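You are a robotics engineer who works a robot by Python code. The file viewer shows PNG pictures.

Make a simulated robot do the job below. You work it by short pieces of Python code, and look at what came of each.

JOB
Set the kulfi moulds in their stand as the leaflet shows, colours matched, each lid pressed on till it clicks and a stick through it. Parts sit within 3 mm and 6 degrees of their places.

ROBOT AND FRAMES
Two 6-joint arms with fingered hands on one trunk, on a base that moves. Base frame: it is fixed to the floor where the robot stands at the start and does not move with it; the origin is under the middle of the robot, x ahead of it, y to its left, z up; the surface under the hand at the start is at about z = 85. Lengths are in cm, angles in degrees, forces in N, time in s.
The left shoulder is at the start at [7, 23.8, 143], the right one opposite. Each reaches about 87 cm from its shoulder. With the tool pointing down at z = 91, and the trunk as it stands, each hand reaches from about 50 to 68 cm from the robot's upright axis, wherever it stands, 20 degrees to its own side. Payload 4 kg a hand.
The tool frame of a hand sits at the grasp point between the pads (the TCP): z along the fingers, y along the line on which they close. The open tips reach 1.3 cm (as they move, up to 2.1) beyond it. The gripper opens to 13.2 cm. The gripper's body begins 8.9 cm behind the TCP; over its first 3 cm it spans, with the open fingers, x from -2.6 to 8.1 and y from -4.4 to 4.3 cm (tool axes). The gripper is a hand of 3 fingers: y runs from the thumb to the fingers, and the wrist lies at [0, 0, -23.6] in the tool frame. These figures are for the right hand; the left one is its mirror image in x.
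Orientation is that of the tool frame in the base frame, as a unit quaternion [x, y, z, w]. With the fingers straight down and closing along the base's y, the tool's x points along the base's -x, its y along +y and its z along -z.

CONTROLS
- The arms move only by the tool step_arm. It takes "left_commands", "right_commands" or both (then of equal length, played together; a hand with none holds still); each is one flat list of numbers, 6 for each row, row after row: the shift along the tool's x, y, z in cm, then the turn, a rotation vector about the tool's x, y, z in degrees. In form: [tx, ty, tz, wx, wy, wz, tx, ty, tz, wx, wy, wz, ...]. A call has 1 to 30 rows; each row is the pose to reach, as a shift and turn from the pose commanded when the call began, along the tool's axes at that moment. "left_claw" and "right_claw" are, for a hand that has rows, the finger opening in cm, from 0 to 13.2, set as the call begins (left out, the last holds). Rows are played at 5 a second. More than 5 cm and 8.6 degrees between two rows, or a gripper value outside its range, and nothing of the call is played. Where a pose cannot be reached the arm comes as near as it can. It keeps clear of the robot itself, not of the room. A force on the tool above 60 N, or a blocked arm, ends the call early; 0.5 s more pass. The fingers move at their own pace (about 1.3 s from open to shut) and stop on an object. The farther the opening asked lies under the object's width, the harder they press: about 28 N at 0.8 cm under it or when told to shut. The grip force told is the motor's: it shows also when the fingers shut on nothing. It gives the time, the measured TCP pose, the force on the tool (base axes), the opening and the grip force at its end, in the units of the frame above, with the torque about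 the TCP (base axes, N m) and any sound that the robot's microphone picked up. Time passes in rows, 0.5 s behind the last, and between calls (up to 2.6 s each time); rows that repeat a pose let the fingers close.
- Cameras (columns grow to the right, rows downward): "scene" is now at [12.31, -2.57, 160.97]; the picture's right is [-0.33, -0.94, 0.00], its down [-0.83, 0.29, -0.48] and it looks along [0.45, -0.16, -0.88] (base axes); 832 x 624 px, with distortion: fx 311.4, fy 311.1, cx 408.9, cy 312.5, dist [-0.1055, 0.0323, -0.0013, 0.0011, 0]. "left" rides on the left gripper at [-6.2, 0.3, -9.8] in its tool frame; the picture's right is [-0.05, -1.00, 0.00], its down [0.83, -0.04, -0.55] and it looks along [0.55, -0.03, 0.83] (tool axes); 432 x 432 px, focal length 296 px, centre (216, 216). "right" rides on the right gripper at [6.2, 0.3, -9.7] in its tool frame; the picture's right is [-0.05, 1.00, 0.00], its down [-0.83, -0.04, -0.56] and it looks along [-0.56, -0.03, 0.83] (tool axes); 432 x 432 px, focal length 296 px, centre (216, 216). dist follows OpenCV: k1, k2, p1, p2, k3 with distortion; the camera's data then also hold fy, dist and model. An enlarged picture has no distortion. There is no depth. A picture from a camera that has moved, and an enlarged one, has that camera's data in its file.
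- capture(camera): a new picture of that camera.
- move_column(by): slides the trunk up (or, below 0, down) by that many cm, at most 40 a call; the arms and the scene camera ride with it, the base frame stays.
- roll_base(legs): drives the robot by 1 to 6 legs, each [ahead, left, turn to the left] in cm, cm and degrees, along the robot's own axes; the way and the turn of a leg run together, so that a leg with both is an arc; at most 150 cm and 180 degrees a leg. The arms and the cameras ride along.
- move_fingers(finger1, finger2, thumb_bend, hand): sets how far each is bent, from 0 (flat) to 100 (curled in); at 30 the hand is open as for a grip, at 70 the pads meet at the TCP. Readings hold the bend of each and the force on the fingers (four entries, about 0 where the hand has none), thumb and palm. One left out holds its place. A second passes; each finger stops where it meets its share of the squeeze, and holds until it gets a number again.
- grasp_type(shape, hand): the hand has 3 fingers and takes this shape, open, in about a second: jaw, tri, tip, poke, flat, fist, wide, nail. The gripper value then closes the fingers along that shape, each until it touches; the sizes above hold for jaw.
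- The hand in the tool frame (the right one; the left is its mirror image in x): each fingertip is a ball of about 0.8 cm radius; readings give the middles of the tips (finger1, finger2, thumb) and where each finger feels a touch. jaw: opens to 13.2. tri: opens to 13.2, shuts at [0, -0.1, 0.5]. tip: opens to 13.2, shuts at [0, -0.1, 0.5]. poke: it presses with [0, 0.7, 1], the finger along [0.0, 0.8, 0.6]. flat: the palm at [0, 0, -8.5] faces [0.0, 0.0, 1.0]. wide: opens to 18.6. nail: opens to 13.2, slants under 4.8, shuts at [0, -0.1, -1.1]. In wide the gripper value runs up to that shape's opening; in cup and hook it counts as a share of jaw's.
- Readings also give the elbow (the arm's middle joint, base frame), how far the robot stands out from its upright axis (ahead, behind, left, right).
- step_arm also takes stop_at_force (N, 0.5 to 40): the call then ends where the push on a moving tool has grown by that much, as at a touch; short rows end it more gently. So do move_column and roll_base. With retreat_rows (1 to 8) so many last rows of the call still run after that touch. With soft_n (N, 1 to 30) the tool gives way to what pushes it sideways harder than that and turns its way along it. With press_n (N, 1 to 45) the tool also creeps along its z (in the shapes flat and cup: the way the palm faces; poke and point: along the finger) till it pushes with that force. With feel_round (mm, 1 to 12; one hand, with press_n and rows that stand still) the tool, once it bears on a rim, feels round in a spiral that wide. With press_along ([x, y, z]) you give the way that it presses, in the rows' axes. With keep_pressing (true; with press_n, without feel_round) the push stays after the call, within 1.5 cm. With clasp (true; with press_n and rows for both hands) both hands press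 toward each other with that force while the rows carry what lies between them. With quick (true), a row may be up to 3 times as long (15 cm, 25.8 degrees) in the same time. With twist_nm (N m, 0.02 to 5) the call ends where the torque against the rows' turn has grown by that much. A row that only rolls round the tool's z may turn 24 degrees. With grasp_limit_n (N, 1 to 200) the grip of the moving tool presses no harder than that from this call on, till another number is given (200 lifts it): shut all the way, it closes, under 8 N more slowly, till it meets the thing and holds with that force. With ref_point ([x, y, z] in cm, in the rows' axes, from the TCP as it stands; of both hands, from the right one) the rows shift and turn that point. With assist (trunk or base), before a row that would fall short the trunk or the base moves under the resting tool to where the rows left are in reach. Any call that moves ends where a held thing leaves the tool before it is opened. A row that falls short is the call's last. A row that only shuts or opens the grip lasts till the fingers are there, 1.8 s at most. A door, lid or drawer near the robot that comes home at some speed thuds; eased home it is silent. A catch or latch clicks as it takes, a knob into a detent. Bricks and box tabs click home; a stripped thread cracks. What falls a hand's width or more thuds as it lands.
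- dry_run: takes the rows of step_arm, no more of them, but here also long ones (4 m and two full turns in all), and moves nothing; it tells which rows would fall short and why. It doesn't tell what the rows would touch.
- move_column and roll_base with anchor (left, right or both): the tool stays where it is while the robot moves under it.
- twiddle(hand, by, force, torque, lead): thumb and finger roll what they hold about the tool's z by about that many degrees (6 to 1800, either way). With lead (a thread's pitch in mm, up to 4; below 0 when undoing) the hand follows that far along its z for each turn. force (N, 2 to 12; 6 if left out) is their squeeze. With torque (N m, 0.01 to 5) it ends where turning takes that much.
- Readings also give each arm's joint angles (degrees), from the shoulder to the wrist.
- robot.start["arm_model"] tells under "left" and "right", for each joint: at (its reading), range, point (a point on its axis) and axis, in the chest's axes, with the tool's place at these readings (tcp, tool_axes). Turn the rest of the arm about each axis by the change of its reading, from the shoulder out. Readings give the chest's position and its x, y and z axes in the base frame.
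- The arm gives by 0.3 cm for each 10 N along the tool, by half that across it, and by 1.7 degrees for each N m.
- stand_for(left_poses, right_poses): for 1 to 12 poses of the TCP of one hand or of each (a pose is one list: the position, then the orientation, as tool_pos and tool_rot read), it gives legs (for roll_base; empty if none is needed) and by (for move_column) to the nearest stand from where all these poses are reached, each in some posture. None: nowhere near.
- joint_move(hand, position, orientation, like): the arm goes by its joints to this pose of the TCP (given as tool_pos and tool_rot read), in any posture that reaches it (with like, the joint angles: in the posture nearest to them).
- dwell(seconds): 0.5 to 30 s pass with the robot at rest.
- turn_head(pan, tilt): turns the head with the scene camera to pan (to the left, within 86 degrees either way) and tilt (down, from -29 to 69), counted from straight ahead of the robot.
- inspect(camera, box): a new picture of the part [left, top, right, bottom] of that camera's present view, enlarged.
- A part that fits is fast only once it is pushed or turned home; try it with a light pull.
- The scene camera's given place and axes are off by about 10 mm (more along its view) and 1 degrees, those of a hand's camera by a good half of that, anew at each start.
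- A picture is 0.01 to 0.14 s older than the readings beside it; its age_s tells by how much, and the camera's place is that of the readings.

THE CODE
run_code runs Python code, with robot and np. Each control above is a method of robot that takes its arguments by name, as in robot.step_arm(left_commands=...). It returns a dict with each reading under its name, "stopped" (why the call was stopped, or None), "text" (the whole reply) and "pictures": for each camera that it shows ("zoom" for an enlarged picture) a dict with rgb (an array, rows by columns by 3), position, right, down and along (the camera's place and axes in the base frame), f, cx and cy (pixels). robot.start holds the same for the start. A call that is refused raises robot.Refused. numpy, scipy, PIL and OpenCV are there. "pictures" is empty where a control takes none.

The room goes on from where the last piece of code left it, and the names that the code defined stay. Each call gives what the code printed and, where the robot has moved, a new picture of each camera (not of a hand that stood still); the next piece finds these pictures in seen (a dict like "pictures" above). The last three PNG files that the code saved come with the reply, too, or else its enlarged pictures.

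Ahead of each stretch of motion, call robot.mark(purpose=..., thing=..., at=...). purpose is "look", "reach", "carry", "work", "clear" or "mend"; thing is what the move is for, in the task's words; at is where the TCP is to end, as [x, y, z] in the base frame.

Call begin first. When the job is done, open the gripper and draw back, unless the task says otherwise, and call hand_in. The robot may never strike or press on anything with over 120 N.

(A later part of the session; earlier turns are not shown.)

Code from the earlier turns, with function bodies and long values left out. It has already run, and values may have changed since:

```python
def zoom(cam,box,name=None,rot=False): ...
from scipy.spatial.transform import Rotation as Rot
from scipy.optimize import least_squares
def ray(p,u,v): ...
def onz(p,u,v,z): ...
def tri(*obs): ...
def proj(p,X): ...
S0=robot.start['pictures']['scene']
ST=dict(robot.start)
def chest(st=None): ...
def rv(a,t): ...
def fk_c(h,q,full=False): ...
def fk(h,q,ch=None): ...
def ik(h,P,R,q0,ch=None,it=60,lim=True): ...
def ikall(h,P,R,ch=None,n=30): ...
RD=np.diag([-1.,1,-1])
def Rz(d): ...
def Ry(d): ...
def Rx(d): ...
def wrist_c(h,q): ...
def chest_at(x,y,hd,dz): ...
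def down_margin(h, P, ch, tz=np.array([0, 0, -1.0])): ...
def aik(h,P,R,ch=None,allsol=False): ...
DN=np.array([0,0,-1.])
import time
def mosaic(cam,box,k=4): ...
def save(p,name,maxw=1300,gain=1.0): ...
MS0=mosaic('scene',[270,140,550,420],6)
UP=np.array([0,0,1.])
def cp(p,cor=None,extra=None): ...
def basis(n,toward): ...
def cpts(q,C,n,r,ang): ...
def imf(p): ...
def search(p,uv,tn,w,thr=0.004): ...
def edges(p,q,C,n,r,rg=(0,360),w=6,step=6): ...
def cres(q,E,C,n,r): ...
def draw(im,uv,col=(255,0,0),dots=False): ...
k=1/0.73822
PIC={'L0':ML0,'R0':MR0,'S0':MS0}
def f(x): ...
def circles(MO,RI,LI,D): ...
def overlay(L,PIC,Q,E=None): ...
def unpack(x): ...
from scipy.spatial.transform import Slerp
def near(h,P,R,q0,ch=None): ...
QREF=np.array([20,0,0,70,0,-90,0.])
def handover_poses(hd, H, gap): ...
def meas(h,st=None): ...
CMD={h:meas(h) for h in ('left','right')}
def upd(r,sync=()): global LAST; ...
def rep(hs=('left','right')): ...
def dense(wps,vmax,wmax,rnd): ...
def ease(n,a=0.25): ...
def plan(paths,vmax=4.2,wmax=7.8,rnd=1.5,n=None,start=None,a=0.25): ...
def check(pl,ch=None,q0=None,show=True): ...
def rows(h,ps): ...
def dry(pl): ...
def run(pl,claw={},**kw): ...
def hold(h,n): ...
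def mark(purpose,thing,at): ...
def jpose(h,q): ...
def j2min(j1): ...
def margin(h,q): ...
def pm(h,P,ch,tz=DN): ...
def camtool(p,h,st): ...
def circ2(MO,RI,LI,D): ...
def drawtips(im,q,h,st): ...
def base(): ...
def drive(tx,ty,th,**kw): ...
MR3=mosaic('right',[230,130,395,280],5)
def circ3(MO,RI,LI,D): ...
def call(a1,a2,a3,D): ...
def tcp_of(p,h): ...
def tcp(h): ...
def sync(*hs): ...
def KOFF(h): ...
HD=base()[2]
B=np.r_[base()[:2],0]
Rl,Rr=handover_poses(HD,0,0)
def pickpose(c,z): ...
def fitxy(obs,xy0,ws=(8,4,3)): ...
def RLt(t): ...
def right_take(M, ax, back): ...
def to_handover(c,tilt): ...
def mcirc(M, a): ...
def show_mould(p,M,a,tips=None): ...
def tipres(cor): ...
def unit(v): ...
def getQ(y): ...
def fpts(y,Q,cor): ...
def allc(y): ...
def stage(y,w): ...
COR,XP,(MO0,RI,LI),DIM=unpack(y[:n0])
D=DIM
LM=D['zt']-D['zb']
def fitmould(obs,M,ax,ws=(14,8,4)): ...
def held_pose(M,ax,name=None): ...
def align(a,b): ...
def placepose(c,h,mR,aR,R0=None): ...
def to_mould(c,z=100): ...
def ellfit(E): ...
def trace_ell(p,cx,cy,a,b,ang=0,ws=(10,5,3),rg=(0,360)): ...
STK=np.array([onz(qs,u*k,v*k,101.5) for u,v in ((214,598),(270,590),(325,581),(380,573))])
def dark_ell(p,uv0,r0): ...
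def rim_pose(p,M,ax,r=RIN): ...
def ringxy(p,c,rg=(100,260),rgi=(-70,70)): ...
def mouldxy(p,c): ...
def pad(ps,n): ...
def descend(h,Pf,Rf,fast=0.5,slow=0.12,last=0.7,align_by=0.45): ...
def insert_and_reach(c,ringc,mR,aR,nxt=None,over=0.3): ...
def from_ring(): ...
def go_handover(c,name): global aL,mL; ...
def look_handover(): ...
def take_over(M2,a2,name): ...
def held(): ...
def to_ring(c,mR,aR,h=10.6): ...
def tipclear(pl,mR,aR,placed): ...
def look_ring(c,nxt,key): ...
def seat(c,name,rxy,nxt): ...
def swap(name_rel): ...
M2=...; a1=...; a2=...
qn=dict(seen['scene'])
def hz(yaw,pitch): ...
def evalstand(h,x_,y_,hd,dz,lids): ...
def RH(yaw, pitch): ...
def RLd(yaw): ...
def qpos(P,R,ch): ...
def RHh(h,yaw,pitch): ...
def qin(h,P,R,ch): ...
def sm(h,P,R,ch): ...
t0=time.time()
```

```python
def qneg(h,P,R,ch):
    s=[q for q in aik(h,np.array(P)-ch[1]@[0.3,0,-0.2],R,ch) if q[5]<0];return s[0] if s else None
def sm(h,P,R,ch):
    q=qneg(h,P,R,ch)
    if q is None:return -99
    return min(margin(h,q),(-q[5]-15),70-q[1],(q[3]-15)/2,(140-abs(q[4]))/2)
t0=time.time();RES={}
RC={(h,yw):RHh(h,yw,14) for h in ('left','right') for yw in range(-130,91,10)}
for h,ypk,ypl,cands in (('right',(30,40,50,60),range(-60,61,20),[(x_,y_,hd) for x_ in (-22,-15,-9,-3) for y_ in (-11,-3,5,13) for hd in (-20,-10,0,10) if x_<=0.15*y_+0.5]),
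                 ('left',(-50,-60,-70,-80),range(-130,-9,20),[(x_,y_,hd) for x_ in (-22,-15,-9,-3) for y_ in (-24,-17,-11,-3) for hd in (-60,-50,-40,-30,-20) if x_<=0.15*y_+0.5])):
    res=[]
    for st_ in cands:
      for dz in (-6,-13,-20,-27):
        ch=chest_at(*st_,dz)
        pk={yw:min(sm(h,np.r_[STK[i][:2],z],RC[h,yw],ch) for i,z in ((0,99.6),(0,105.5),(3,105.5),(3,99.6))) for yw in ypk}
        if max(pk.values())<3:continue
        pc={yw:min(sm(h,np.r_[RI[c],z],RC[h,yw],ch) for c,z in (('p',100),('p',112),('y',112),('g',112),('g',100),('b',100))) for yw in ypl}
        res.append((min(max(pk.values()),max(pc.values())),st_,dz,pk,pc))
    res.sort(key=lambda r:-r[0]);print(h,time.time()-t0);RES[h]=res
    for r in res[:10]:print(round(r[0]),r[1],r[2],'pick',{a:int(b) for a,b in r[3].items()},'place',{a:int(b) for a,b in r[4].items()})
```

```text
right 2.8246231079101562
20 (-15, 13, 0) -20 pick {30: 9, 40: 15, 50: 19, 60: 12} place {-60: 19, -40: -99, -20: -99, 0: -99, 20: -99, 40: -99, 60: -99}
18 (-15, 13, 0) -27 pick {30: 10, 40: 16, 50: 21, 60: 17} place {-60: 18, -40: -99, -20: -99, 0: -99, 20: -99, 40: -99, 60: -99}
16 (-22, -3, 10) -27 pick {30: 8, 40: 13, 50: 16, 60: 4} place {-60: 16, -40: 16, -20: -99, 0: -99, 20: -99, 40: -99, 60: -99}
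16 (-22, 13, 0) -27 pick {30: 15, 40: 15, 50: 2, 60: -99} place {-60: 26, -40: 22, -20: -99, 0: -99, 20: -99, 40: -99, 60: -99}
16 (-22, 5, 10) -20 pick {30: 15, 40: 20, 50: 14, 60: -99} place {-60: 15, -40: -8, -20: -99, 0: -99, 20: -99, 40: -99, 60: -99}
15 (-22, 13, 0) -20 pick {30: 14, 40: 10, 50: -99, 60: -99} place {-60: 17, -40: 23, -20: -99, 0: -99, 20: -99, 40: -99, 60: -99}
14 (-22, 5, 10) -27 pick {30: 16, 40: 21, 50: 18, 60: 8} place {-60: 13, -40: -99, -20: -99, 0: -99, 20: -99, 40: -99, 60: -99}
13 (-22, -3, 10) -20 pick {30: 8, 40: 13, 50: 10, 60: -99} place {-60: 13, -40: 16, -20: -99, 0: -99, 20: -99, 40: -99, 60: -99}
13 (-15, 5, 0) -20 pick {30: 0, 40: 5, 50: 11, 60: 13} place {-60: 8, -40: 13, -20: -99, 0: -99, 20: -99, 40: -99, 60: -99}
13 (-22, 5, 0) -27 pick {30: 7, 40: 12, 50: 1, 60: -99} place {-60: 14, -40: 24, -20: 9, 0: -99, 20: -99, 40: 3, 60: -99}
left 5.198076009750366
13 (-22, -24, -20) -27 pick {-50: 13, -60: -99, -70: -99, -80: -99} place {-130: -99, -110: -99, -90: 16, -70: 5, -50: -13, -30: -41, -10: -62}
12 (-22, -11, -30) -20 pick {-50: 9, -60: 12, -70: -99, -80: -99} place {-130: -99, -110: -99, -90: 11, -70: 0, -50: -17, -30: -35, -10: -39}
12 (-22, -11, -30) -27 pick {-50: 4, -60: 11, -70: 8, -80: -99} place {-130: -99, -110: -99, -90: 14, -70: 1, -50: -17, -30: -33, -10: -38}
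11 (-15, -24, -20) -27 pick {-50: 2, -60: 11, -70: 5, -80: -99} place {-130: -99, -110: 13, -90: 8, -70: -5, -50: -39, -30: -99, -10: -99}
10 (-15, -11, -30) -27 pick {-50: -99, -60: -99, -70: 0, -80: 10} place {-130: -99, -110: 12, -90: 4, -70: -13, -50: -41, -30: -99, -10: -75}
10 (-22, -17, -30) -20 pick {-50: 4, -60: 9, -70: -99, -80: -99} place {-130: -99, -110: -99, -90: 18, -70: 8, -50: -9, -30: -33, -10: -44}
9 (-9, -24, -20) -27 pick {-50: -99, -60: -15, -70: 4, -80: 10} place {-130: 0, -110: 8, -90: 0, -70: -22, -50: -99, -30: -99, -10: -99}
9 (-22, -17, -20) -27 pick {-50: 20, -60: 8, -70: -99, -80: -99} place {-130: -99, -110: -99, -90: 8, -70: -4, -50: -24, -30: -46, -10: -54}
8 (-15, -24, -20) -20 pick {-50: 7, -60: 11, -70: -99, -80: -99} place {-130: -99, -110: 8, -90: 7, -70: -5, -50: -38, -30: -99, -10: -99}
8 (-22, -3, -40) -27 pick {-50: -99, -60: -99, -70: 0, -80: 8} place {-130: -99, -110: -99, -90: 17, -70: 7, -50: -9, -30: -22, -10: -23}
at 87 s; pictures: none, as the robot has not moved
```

```python
if take_over(M2,unit(a1+2*a2),'green mould'):
    mR,aR,e=held()
    sync('left','right')
    P,R=CMD['left'];Rf=RLd(-6.4);Pf=np.r_[LI['y'],91.5];sl=Slerp([0,1],Rot.from_matrix([R,Rf]));Ri=lambda t:sl(t).as_matrix();P1=P-3.5*R[:,2]
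    wl=[(P1,Ri(0.02)),(np.r_[(P1+0.45*(Pf-P1))[:2],106],Ri(0.55)),(np.r_[(P1+0.95*(Pf-P1))[:2],97],Ri(0.95)),(Pf,Rf)]
    pl=plan({'right':to_ring('g',mR,aR,9.6),'left':wl},vmax=3,wmax=7.5,rnd=1.0);ok=check(pl);r=dry(pl);tc=tipclear(pl,mR,aR,'ypb');print('tip clearance',tc)
    print('left wrist',np.array([P_-23.6*R_[:,2] for P_,R_ in pl['left']])[::2])
    for (Pl,Rl_),(Pr,Rr_) in list(zip(pl['left'],pl['right']))[:5]:print(Rl_.T@(Pr+Rr_@(mR-LM*aR)-Pl))
```

```text
t 90.0 stopped: None | base [-8.56, -10.89, -11.0] chest z 148.81
  right [ 41.01 -23.11 110.  ] dP [-0.13  0.11  0.17] dR [ 0.24  0.3  -0.04] F [0.5, 0.8, 0.5] T [0.0, -0.07, 0.02] gap 3.33 grip 9.9 ff [5.0, 4.7, 0.0, 0.0, 9.8, 0.0] q [  21.    3.    0.   56.   93.  -93. -103.]
  >> right joints allow a turn about the tool's z of: [270.0, -60.0]
t 91.3 stopped: None | base [-8.56, -10.89, -11.0] chest z 148.81
  left [ 42.25 -16.48 109.92] dP [-0.15  0.01  0.1 ] dR [-0.14  0.1  -0.08] F [0.3, -0.3, 0.1] T [-0.02, -0.01, 0.02] gap 3.94 grip 0.1 ff [0.0, 0.0, 0.1, 0.0, 0.1, 0.0] q [  19.    4.    0.   58.   94.  -92. -103.]
  right [ 41.01 -23.19 109.86] dP [-0.13  0.03  0.03] dR [ 0.24  0.3  -0.04] F [-0.2, 0.5, -0.6] T [-0.02, -0.01, 0.01] gap 3.36 grip 10.5 ff [5.5, 4.9, 0.1, 0.1, 10.4, 0.0] q [  21.    3.    0.   56.   93.  -93. -103.]
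  >> left joints allow a turn about the tool's z of: [70.0, -270.0]
held [-0.09  0.11 -0.44] [ 0.01  0.02 -1.  ] 0.17 90
right 19 rows; margin 9.8 min [  21.    3.    0.   55.    4. -105. -103.] max [ 38.  15.   0.  66.  93. -93. -91.] step 7.8
left 19 rows; margin 15.1 min [  -2.    5.    0.   58.   19.  -99. -103.] max [ 20.  23.   0. 100.  94. -89. -78.] step 6.7
every row is in reach
left fingertips at the last pose, as now bent (base frame): [[36.6, 13.1, 91.0], [39.0, 12.9, 91.0], [38.5, 18.6, 91.0]]
right fingertips at the last pose, as now bent (base frame): [[44.3, -45.1, 104.7], [46.7, -45.5, 104.7], [44.9, -50.3, 104.7]]
tip clearance 2.7638088357065715
left wrist [[ 46.99   7.44 109.98]
 [ 47.32  10.44 111.18]
 [ 46.38  13.31 115.51]
 [ 45.12  14.87 119.8 ]
 [ 43.7   15.16 123.27]
 [ 42.16  15.73 123.85]
 [ 40.57  16.13 122.91]
 [ 38.99  16.17 120.9 ]
 [ 38.38  15.92 117.12]
 [ 38.19  15.78 115.1 ]]
[-0.03  0.13 -1.11]
[0.01 0.02 1.38]
[0.41 0.05 4.66]
[1.6  0.78 8.3 ]
[ 3.06  2.6  12.19]
at 91 s; pictures: scene, right, left, a.png
```

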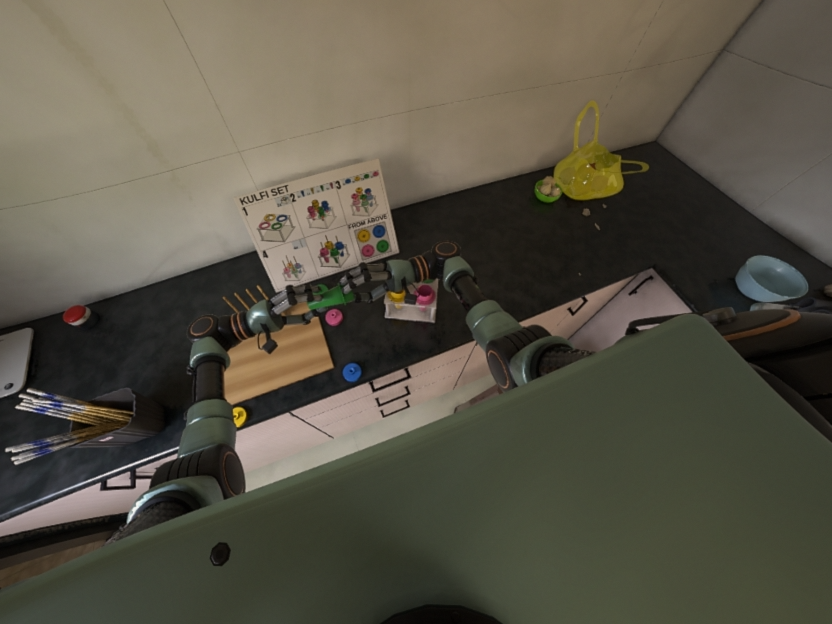

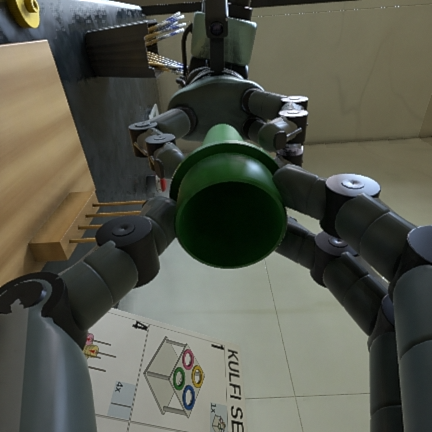

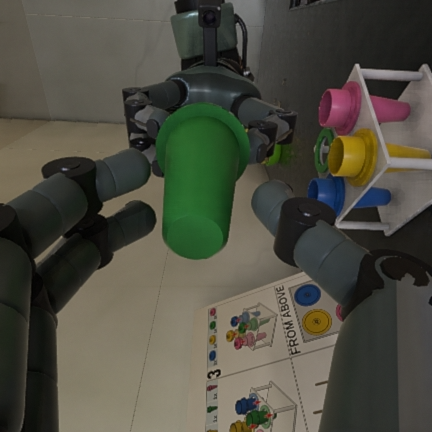

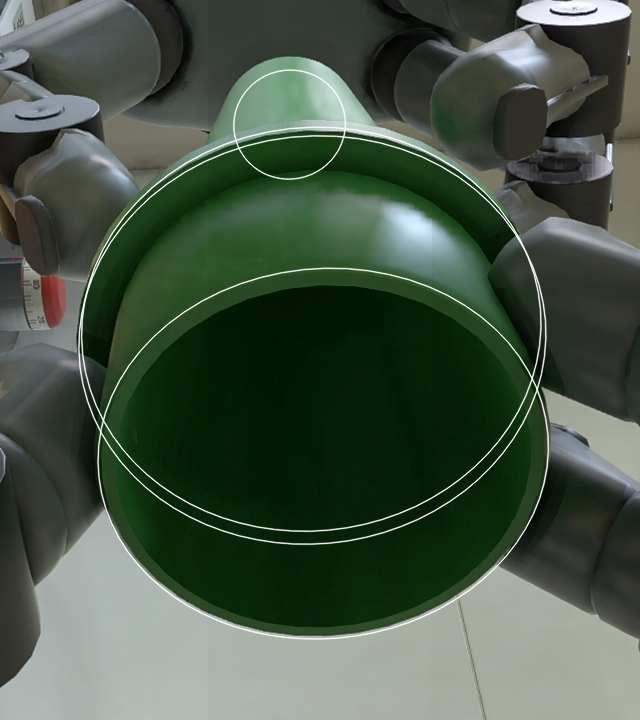

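```python
mark('carry','green mould',pl['right'][-1][0]);run(pl,{'left':6.0});rep();mR,aR,rxy=look_ring('g',None,'14')
def lidxy(p,xy0,ws=(14,7,3)):return fitxy([(p,D['zl'],D['rl'],(95,265)),(p,D['zk'],D['rk'],(0,360))],xy0,ws)
def show_lid(p,C,n=UP,gain=0.8):
    # C = centre of the lid's top face
    q=cp(p);im=np.clip(255*(p['rgb']/255.)**gain,0,255).astype(np.uint8)
    for d,r_ in ((0,D['rl']),(D['zk']-D['zl'],D['rk']),(D['zs']-D['zl'],D['rl'])):draw(im,proj(q,cpts(q,C+d*np.array(n),n,r_,np.arange(0,361,5))),(255,255,255))
    return im
ML15=mosaic('left',[140,80,290,230],5);PIC['L15']=ML15
xy,e=lidxy(ML15,LI['y']);print(xy,e,LI['y']);save(show_lid(ML15,np.r_[xy,D['zl']]),'b.png')
```

```text
t 95.6 stopped: None | base [-8.56, -10.89, -11.0] chest z 148.81
  left [38.12 15.71 91.6 ] dP [-0.07 -0.07  0.1 ] dR [ 0.01  0.23 -0.25] F [-0.1, -0.4, 0.1] T [0.0, -0.02, 0.04] gap 6.01 grip 0.1 ff [0.0, 0.0, 0.0, 0.0, 0.0, 0.0] q [ -2.  19.   0.  92.  19. -90. -85.]
  right [ 45.22 -47.65 105.13] dP [-0.16  0.1   0.02] dR [ 0.04 -0.46 -0.26] F [0.4, 0.2, 0.3] T [-0.02, 0.02, 0.0] gap 3.36 grip 10.4 ff [5.8, 4.8, 0.0, 0.1, 9.9, 0.0] q [  36.    3.    0.   67.    4. -103.  -95.]
  >> left joints allow a turn about the tool's z of: [80.0, -250.0] | right joints allow a turn about the tool's z of: [260.0, -70.0]
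held [ 45.39 -47.67 105.6 ] [-0.01 -0.    1.  ] 0.17 [-0.06  0.11 -0.42] [ 0.01  0.01 -1.  ]
ring [ 45.4  -47.72] 1.0 [ 45.48 -47.65]
[38.12 15.88] 0.38 [38.19 15.78]
at 96 s; pictures: scene, right, left, a.png, b.png
```

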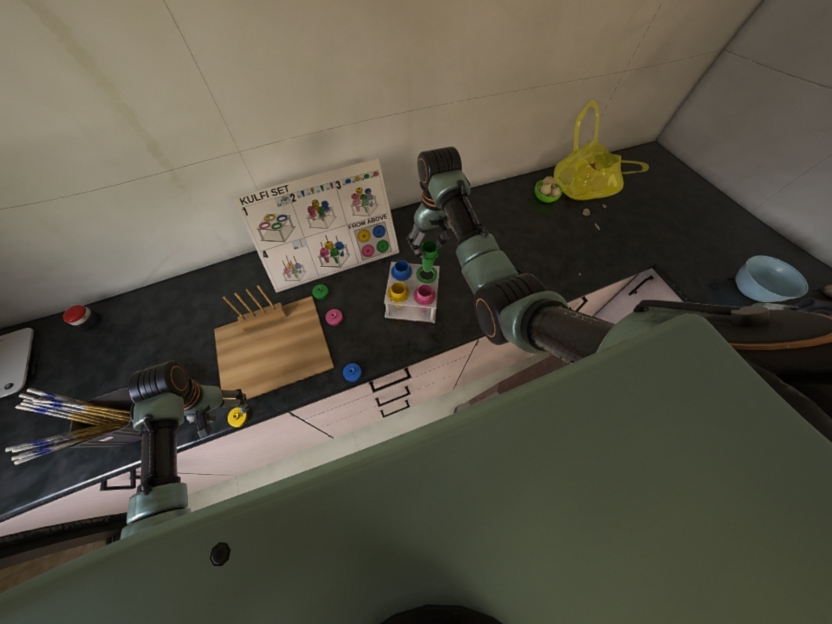

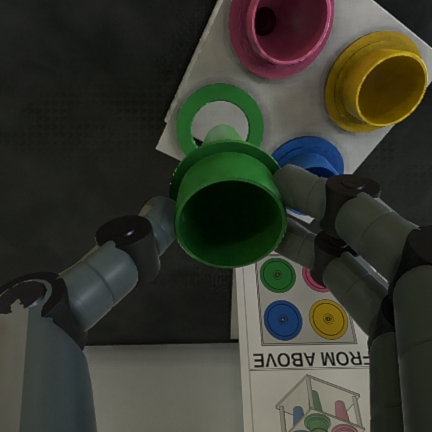

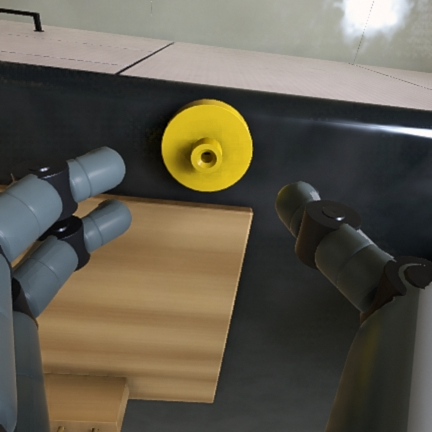

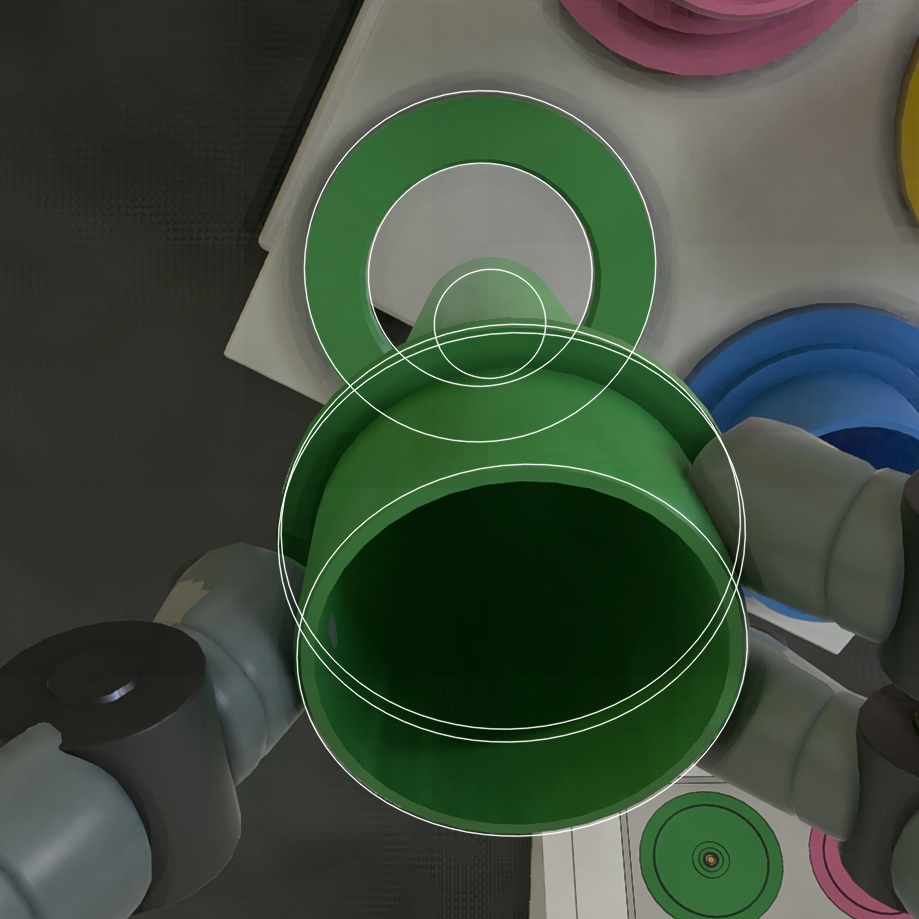

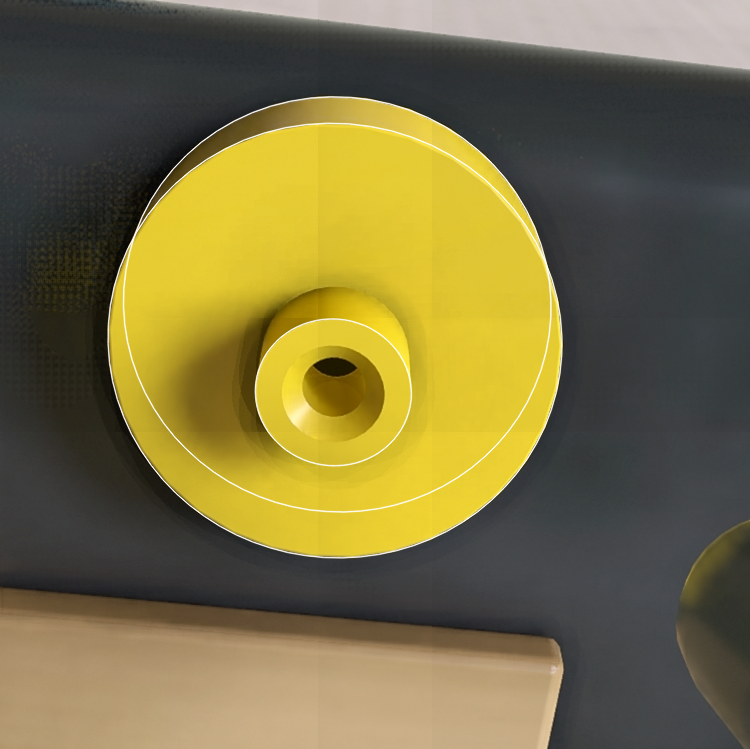

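```python
LI['y']=xy
def lidpose(c,yaw,z):
    R=RLd(yaw)@Rx(-1.0);return np.r_[LI[c],z]-0.07*R[:,1]*[1,1,0],R
sync('left','right')
pl=insert_and_reach('g',rxy+[0.1,0],mR,aR,None,over=0.45)
pl['left']=pad(descend('left',*lidpose('y',-6.4,87.0),fast=0.5,slow=0.25,last=0),len(pl['right']))
ok=check(pl);r=dry(pl)
if ok and 'would fall short' not in r['text']:
    mark('carry','green mould',pl['right'][-1][0]);run(pl,stop_at_force=3);rep()
    pr=mosaic('right',[130,100,330,290],4);P,R=tcp_of(pr,'right');Mh,ah,e,n_=rim_pose(pr,P+R@mR,R@aR);print('held',Mh,ah,e,R.T@(Mh-P),R.T@ah);save(pr,'a.png',gain=1.3)
    pl_=mosaic('left',[120,100,300,270],4);xy,e=lidxy(pl_,LI['y']);P,R=tcp_of(pl_,'left');print(xy,e,P,R.T@(np.r_[xy,D['zl']]-P));save(show_lid(pl_,np.r_[xy,D['zl']]),'b.png')
```

```text
right 25 rows; margin 12.9 min [  36.    3.    0.   45.    3. -102.  -97.] max [ 38.   4.   0.  66.   4. -84. -96.] step 1.3
left 25 rows; margin 26.2 min [ -2.  17.   0.  82.  18. -89. -88.] max [ -1.  19.   0.  91.  19. -82. -85.] step 1.1
every row is in reach
left fingertips at the last pose, as now bent (base frame): [[36.5, 12.2, 86.5], [38.9, 12.0, 86.5], [38.5, 19.7, 86.5]]
right fingertips at the last pose, as now bent (base frame): [[44.4, -45.2, 94.6], [46.8, -45.5, 94.5], [45.0, -50.4, 94.6]]
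t 100.7 stopped: stopped in row 23 (right hand): the force on the tool changed by as much as was asked; the commanded pose now lies on the row's line, as far along as the tool got | base [-8.56, -10.89, -11.0] chest z 148.71
  left [38.09 15.91 86.97] dP [0. 0. 0.] dR [0. 0. 0.] F [0.0, 0.4, -0.5] T [-0.04, 0.0, -0.01] gap 6.01 grip 0.0 ff [0.0, 0.1, 0.0, 0.1, 0.1, 0.0] q [ -1.  17.   0.  82.  18. -81. -87.]
  right [ 45.32 -47.69  95.56] dP [0. 0. 0.] dR [0. 0. 0.] F [0.5, 0.7, 0.4] T [0.02, 0.0, -0.02] gap 3.33 grip 10.1 ff [6.0, 4.2, 0.0, 0.0, 9.6, 0.1] q [ 37.   3.   0.  48.   3. -85. -97.]
  >> left joints allow a turn about the tool's z of: [80.0, -260.0] | right joints allow a turn about the tool's z of: [270.0, -70.0] | stopped in row 23 (right hand): the force on the tool changed by as much as was asked; the commanded pose now lies on the row's line, as far along as the tool got
held [ 45.56 -47.81  95.9 ] [0. 0. 1.] 0.15 [-0.06  0.12 -0.42] [ 0.01  0.02 -1.  ]
[38.14 15.75] 0.44 [38.11 15.84 86.96] [0.04 0.08 0.75]
at 101 s; pictures: scene, right, left, a.png, b.png
```

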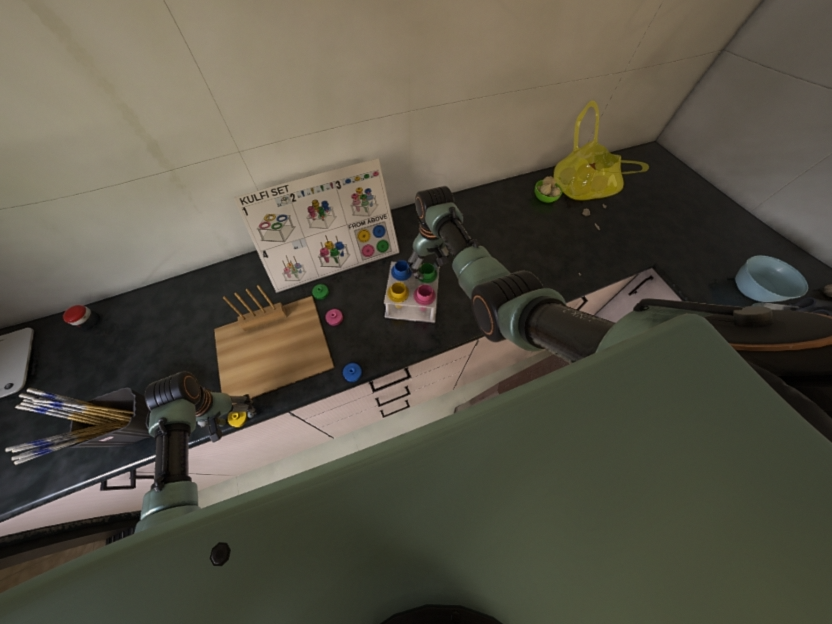

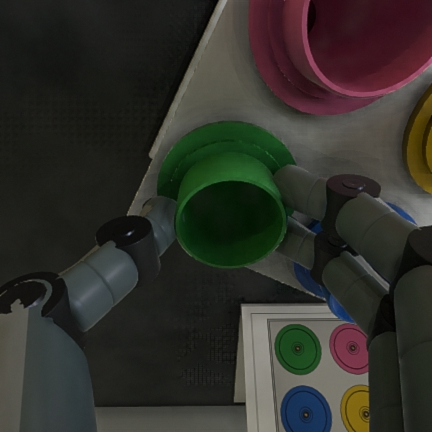

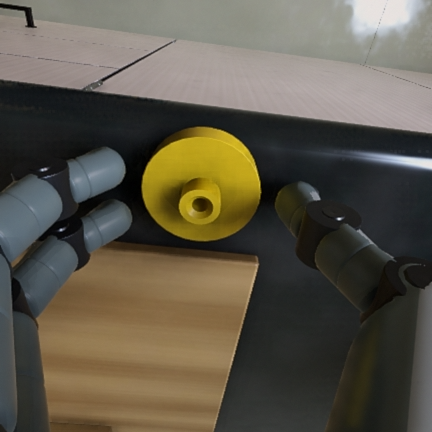

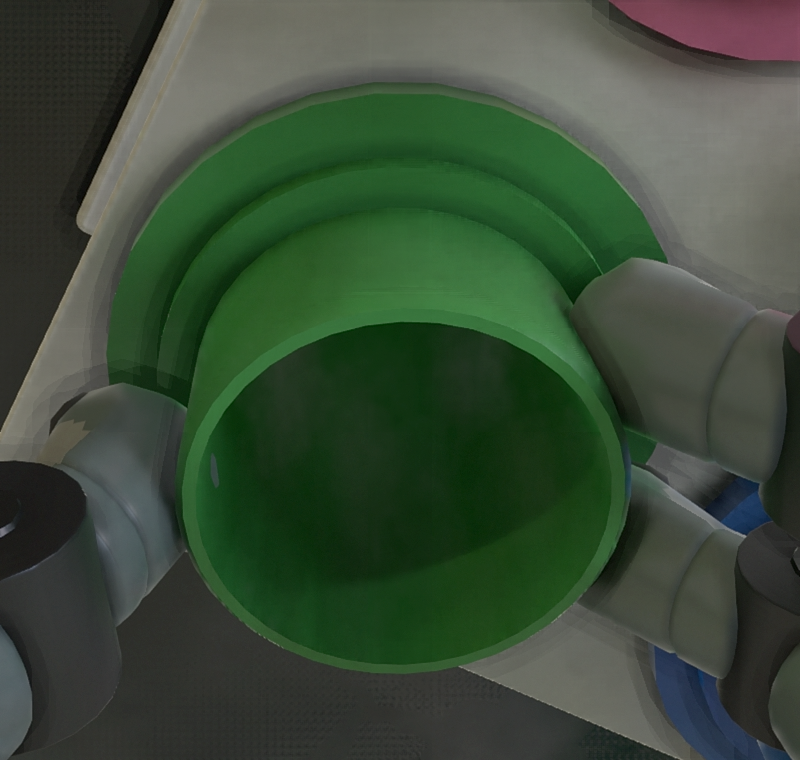

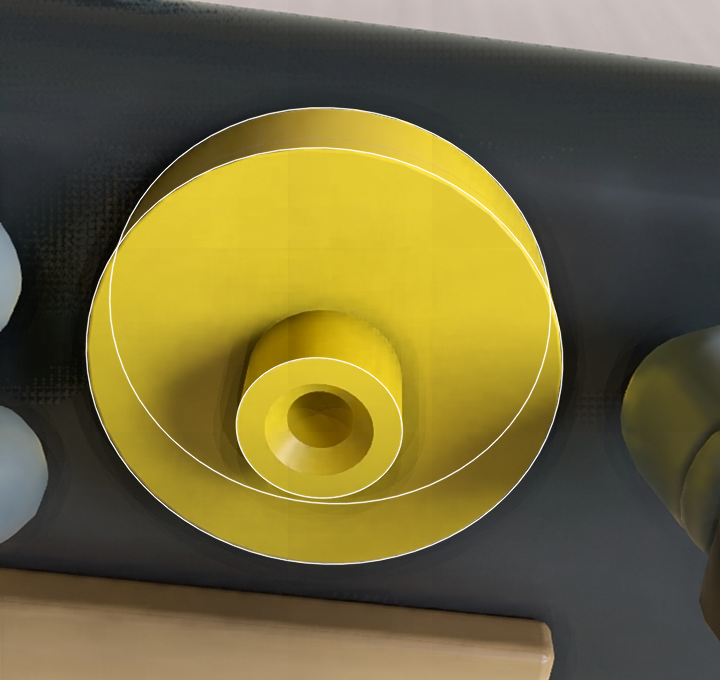

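```python
sync('left','right');P,R=CMD['left']
mark('clear','green mould',CMD['right'][0])
pl={'left':[(P-[0,0,0.1*i],R) for i in range(1,10)],**hold('right',9)}
run(pl,{'right':5.3},stop_at_force=2.5);rep();print(tcp('left')[0],ST['left_fingertips'])
```

```text
t 103.6 stopped: stopped in row 8 (left hand): the force on the tool changed by as much as was asked; the commanded pose now lies on the row's line, as far along as the tool got | base [-8.56, -10.89, -11.0] chest z 148.71
  left [38.04 15.94 86.41] dP [0. 0. 0.] dR [0. 0. 0.] F [0.6, 0.0, 0.7] T [0.05, -0.04, -0.01] gap 6.01 grip 0.1 ff [0.1, 0.0, 0.0, 0.0, 0.5, 0.0] q [ -1.  17.   0.  81.  18. -80. -88.]
  right [ 45.3  -47.7   95.52] dP [0. 0. 0.] dR [0. 0. 0.] F [0.4, 0.0, 0.0] T [-0.01, -0.03, 0.01] gap 5.15 grip 0.0 ff [0.0, 0.0, 0.1, 0.0, 0.1, 0.0] q [ 37.   3.   0.  48.   3. -85. -97.]
  >> left joints allow a turn about the tool's z of: [80.0, -260.0] | right joints allow a turn about the tool's z of: [260.0, -70.0] | stopped in row 8 (left hand): the force on the tool changed by as much as was asked; the commanded pose now lies on the row's line, as far along as the tool got
[37.96 15.84 86.5 ] [[-1.12, 3.89, 0.49], [1.19, 3.78, 0.53], [0.05, -3.9, 0.36]]
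at 104 s; pictures: scene, right, left
```

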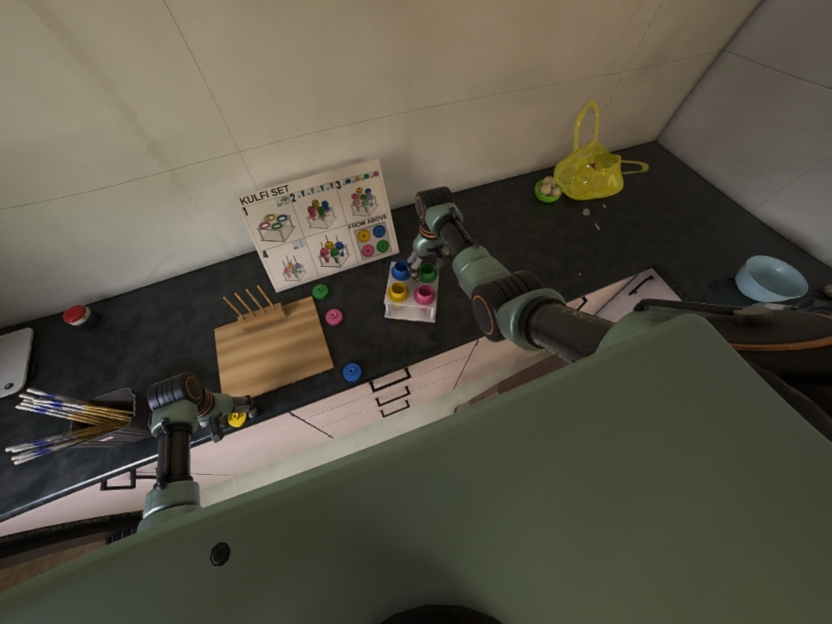

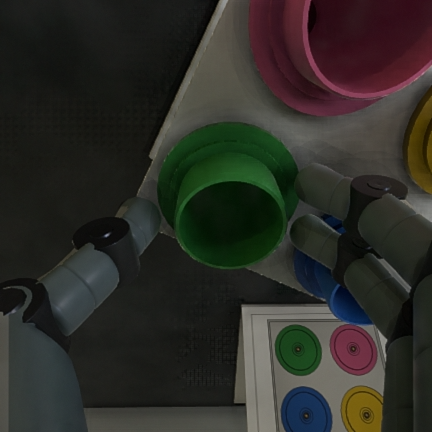

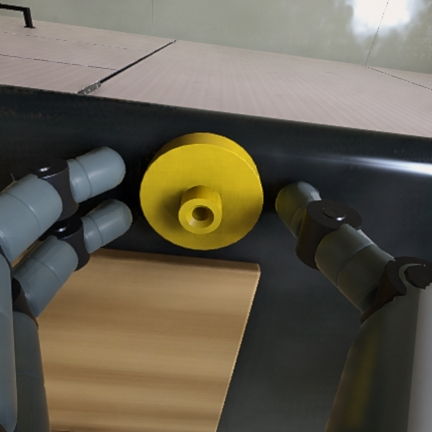

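```python
def lidpose(c,yaw,z):
    R=RLd(yaw);return np.r_[LI[c],z]-0.07*R[:,1]*[1,1,0],R
def fitlid(p,C,n,ws=(10,5,3),rgs=((95,265),(0,360),(-45,45))):
    q=cp(p);u,v=basis(n,np.array([.3,.5,.8]));z=np.r_[C,0,0];spec=[(0,D['rl']),(D['zk']-D['zl'],D['rk']),(D['zs']-D['zl'],D['rl'])]
    for w in ws:
        a=unit(n+z[3]*u+z[4]*v);E=[edges(p,q,z[:3]+d*a,a,r_,rg,w,5) for (d,r_),rg in zip(spec,rgs)]
        def ff(z):
            a=unit(n+z[3]*u+z[4]*v);return np.concatenate([cres(q,e,z[:3]+d*a,a,r_) for e,(d,r_) in zip(E,spec)]+[z[3:]/0.1])
        s=least_squares(ff,z,loss='soft_l1');z=s.x
    return z[:3],unit(n+z[3]*u+z[4]*v),round(float(np.median(np.abs(s.fun))),2)
pl_=mosaic('left',[120,110,300,270],4);C,n_,e=fitlid(pl_,np.r_[LI['y'],D['zl']],UP,ws=(16,8,4));P,R=tcp_of(pl_,'left');print(C,n_,e,R.T@(C-P))
sync('left');LI['y']=C[:2];tg=lidpose('y',-6.4,CMD['left'][0][2]-0.04);print(tg[0]-CMD['left'][0])
if e<0.6 and np.linalg.norm(tg[0]-CMD['left'][0])<0.4:
    mark('reach','yellow lid',tg[0]);run({'left':[tg]*6},{'left':0},grasp_limit_n=16);rep(['left']);print(ST['left_fingertips'])
    pl_=mosaic('left',[120,110,300,270],4);C,n_,e=fitlid(pl_,C,UP);P,R=tcp_of(pl_,'left');print(C,n_,e,R.T@(C-P),R.T@n_);save(show_lid(pl_,C,n_),'a.png')
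```

```text
[38.07 15.78 86.28] [ 0.01 -0.    1.  ] 0.16 [0.11 0.04 0.22]
[ 0.11  0.02 -0.04]
t 105.1 stopped: None | base [-8.56, -10.89, -11.0] chest z 148.71
  left [38.13 15.85 86.44] dP [ 0.06 -0.   -0.02] dR [-0.23  0.01  0.33] F [-0.9, -0.6, 2.2] T [-0.03, -0.02, -0.03] gap 4.1 grip 15.5 ff [7.8, 8.6, 0.1, 0.0, 15.2, 0.0] q [ -0.  17.   0.  81.  17. -81. -88.]
  >> left joints allow a turn about the tool's z of: [80.0, -260.0]
[[-1.19, 2.79, 0.48], [1.25, 2.75, 0.5], [-0.04, -2.96, 0.39]]
[38.01 15.81 86.43] [-0.05 -0.    1.  ] 1.05 [-0.14  0.1   0.12] [-0.05  0.01 -1.  ]
at 105 s; pictures: scene, left, a.png
```

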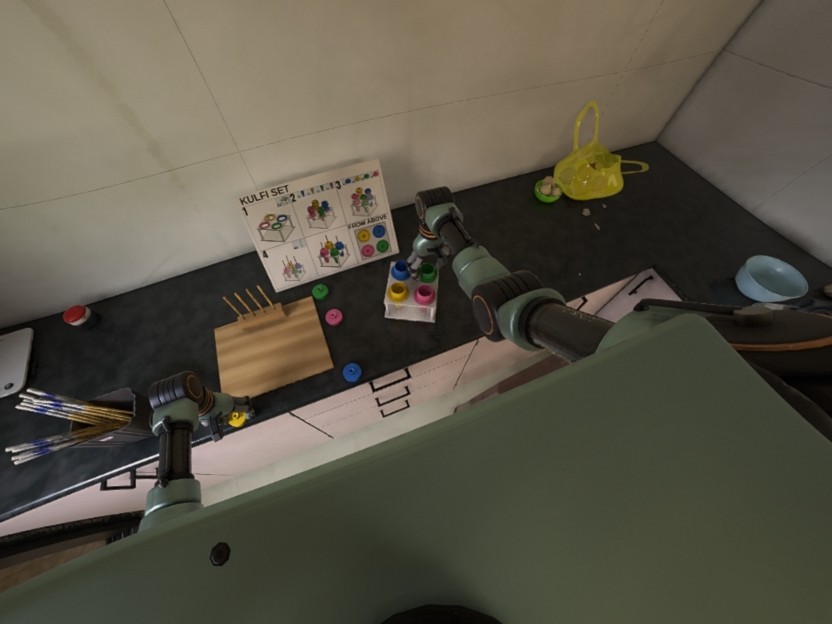

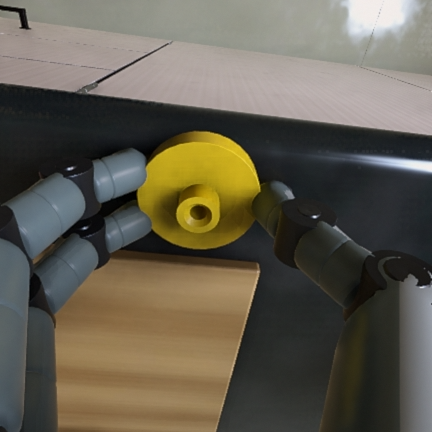

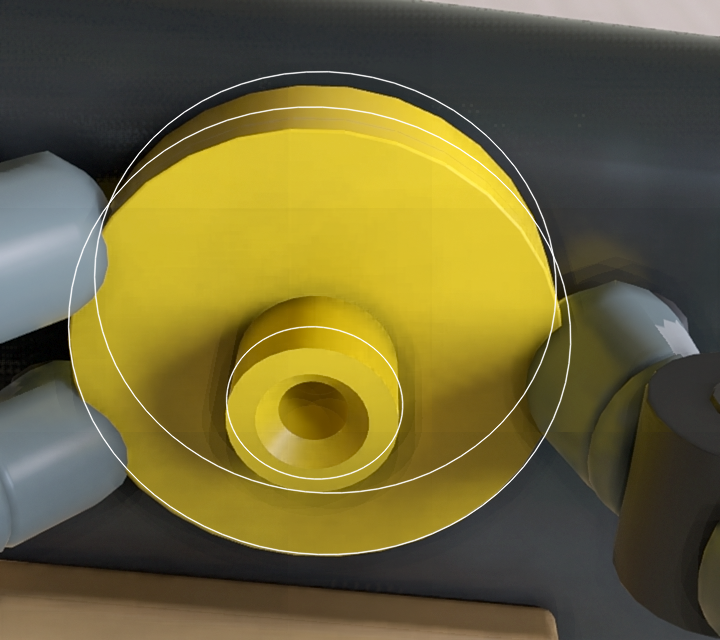

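```python
HRG=((140,225,-45,45),(0,360),(-45,45))
def held_lid(name='a.png',c0=(0.0,0.1,0.2),n0=(0,0,-1.)):
    p=mosaic('left',[120,110,300,270],4);P,R=tcp_of(p,'left');best=None
    for dx,dz in ((0,0),(0.12,0),(-0.12,0),(0,0.15),(0,-0.15)):
        o=fitlid(p,P+R@(np.array(c0)+[dx,0,dz]),R@np.array(n0),ws=(10,5,3),rgs=HRG)
        if best is None or o[2]<best[2]:best=o
        if best[2]<0.3:break
    C,n,e=best
    if name:save(show_lid(p,C,n),name)
    print('lid in tool',R.T@(C-P),np.round(R.T@n,3),e,'world',C,np.round(n,3));return R.T@(C-P),R.T@n,e
cL,nL,e=held_lid()
sync('left','right')
HD2=-60.
Pt=B+Rz(HD)@Rz(-HD2)@(np.r_[RI['y'],0]-B)+[0,0,100.5];Rt=RLd(-6.4+HD-HD2);P,R=CMD['left'];sl=Slerp([0,1],Rot.from_matrix([R,Rt]))
wl=[(P+[0,0,3],R),(P+[0,0,9]+0.35*(Pt-P)*[1,1,0],sl(0.45).as_matrix()),(Pt,Rt)]
P,R=CMD['right'];Pf=B+Rz(HD)@[48,-10,110];sl=Slerp([0,1],Rot.from_matrix([R,Rr]));Ri=lambda t:sl(t).as_matrix()
wr=[(P+[0,0,3.5],Ri(0.02)),(P+[0,0,9]+0.15*(Pf-P)*[1,1,0],Ri(0.25)),(np.r_[(P+0.55*(Pf-P))[:2],108.5],Ri(0.62)),(Pf,Rr)]
pl=plan({'left':wl,'right':wr},vmax=3,wmax=7.3);ok=check(pl);r=dry(pl);print(Pt,Pf)
```

```text
lid in tool [0.04 0.13 0.19] [ 0.01  0.   -1.  ] 0.16 world [38.19 15.76 86.35] [0. 0. 1.]
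left 17 rows; margin 10.8 min [  -1.   14.    0.   82.   14. -104.  -87.] max [ 15.  18.   0.  93.  18. -82. -36.] step 4.3
right 17 rows; margin 13.5 min [  14.    3.    0.   48.    4. -101. -101.] max [ 38.  17.   0.  70. 101. -86. -91.] step 9.1
every row is in reach
left fingertips at the last pose, as now bent (base frame): [[47.0, 8.8, 99.8], [48.8, 10.4, 99.8], [44.0, 13.8, 99.9]]
right fingertips at the last pose, as now bent (base frame): [[35.4, -29.0, 113.5], [37.8, -29.4, 113.5], [36.6, -29.4, 106.6]]
[ 46.03  11.7  100.5 ] [ 36.62 -29.9  110.  ]
at 105 s; pictures: scene, a.png
```

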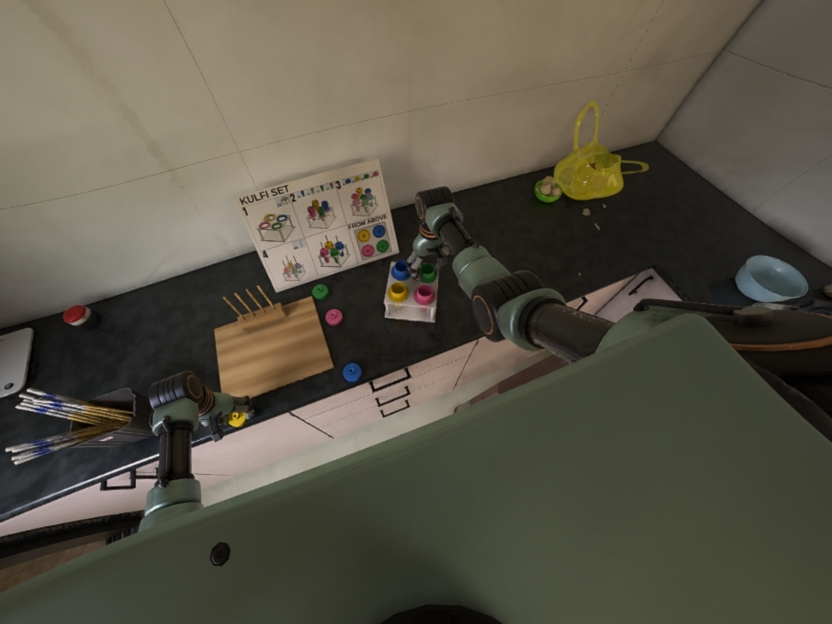

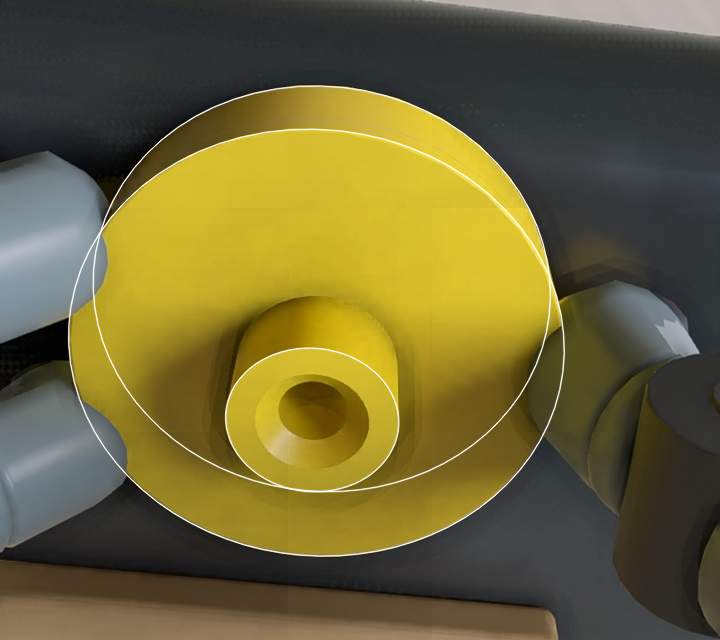

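```python
mark('carry','yellow lid',Pt);run(pl);rep()
cL,nL,e=held_lid(c0=cL,n0=nL)
if e<0.4 and ST['left_finger_gap']>3.9 and not ST['stopped']:
    mark('carry','yellow lid',np.r_[RI['y'],100.5])
    upd(robot.roll_base(legs=[[0,0,HD2-HD]]),sync=('left','right'));rep()
    upd(robot.turn_head(pan=32,tilt=57));rep()
```

```text
t 109.0 stopped: None | base [-8.56, -10.89, -11.0] chest z 148.71
  left [ 46.1   11.7  100.37] dP [ 0.07 -0.   -0.13] dR [ 0.19 -0.17 -0.15] F [0.1, -0.6, -0.5] T [-0.01, 0.01, 0.0] gap 4.07 grip 16.1 ff [7.2, 7.7, 0.0, 0.1, 14.2, 0.0] q [  14.   14.    0.   90.   14. -104.  -36.]
  right [ 36.56 -29.73 110.08] dP [-0.06  0.17  0.08] dR [-0.07  0.09 -0.12] F [-0.4, -0.8, -0.6] T [0.04, 0.02, 0.04] gap 5.19 grip 0.0 ff [0.1, 0.0, 0.0, 0.1, 0.1, 0.0] q [  14.   12.    0.   65.  101.  -95. -101.]
  >> left joints allow a turn about the tool's z of: [130.0, -210.0] | right joints allow a turn about the tool's z of: [270.0, -70.0]
lid in tool [0.06 0.09 0.24] [ 0.   -0.01 -1.  ] 0.16 world [ 46.18  11.61 100.08] [-0.01  0.01  1.  ]
t 111.5 stopped: None | base [-8.66, -10.78, -60.4] chest z 148.79
  left [ 43.92 -37.46 100.24] dP [0. 0. 0.] dR [0. 0. 0.] F [0.6, -0.1, -0.4] T [0.01, -0.03, 0.02] gap 4.05 grip 15.6 ff [7.2, 7.7, 0.1, 0.0, 14.1, 0.0] q [  14.   14.    0.   90.   14. -104.  -37.]
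  right [  6.36 -57.34 110.19] dP [0. 0. 0.] dR [0. 0. 0.] F [-0.8, 0.5, -0.3] T [0.01, 0.04, 0.01] gap 5.19 grip 0.2 ff [0.0, 0.2, 0.0, 0.0, 0.0, 0.1] q [  14.   12.    0.   65.  101.  -95. -101.]
t 113.1 stopped: None | base [-8.66, -10.78, -60.3] chest z 148.87
  left [ 44.15 -37.27 100.21] dP [ 0.23  0.19 -0.03] dR [0. 0. 0.] F [-0.3, -0.5, -0.6] T [0.0, 0.01, 0.01] gap 4.05 grip 15.9 ff [7.1, 7.7, 0.0, 0.1, 14.1, 0.0] q [  14.   14.    0.   90.   14. -104.  -36.]
  right [  6.56 -57.27 110.15] dP [ 0.2   0.07 -0.04] dR [-0.03  0.11  0.11] F [0.0, 0.0, -0.6] T [0.0, -0.03, 0.01] gap 5.19 grip 0.1 ff [0.0, 0.0, 0.0, 0.0, 0.1, 0.1] q [  14.   12.    0.   65.  101.  -95. -101.]
at 113 s; pictures: scene, right, left, a.png
```

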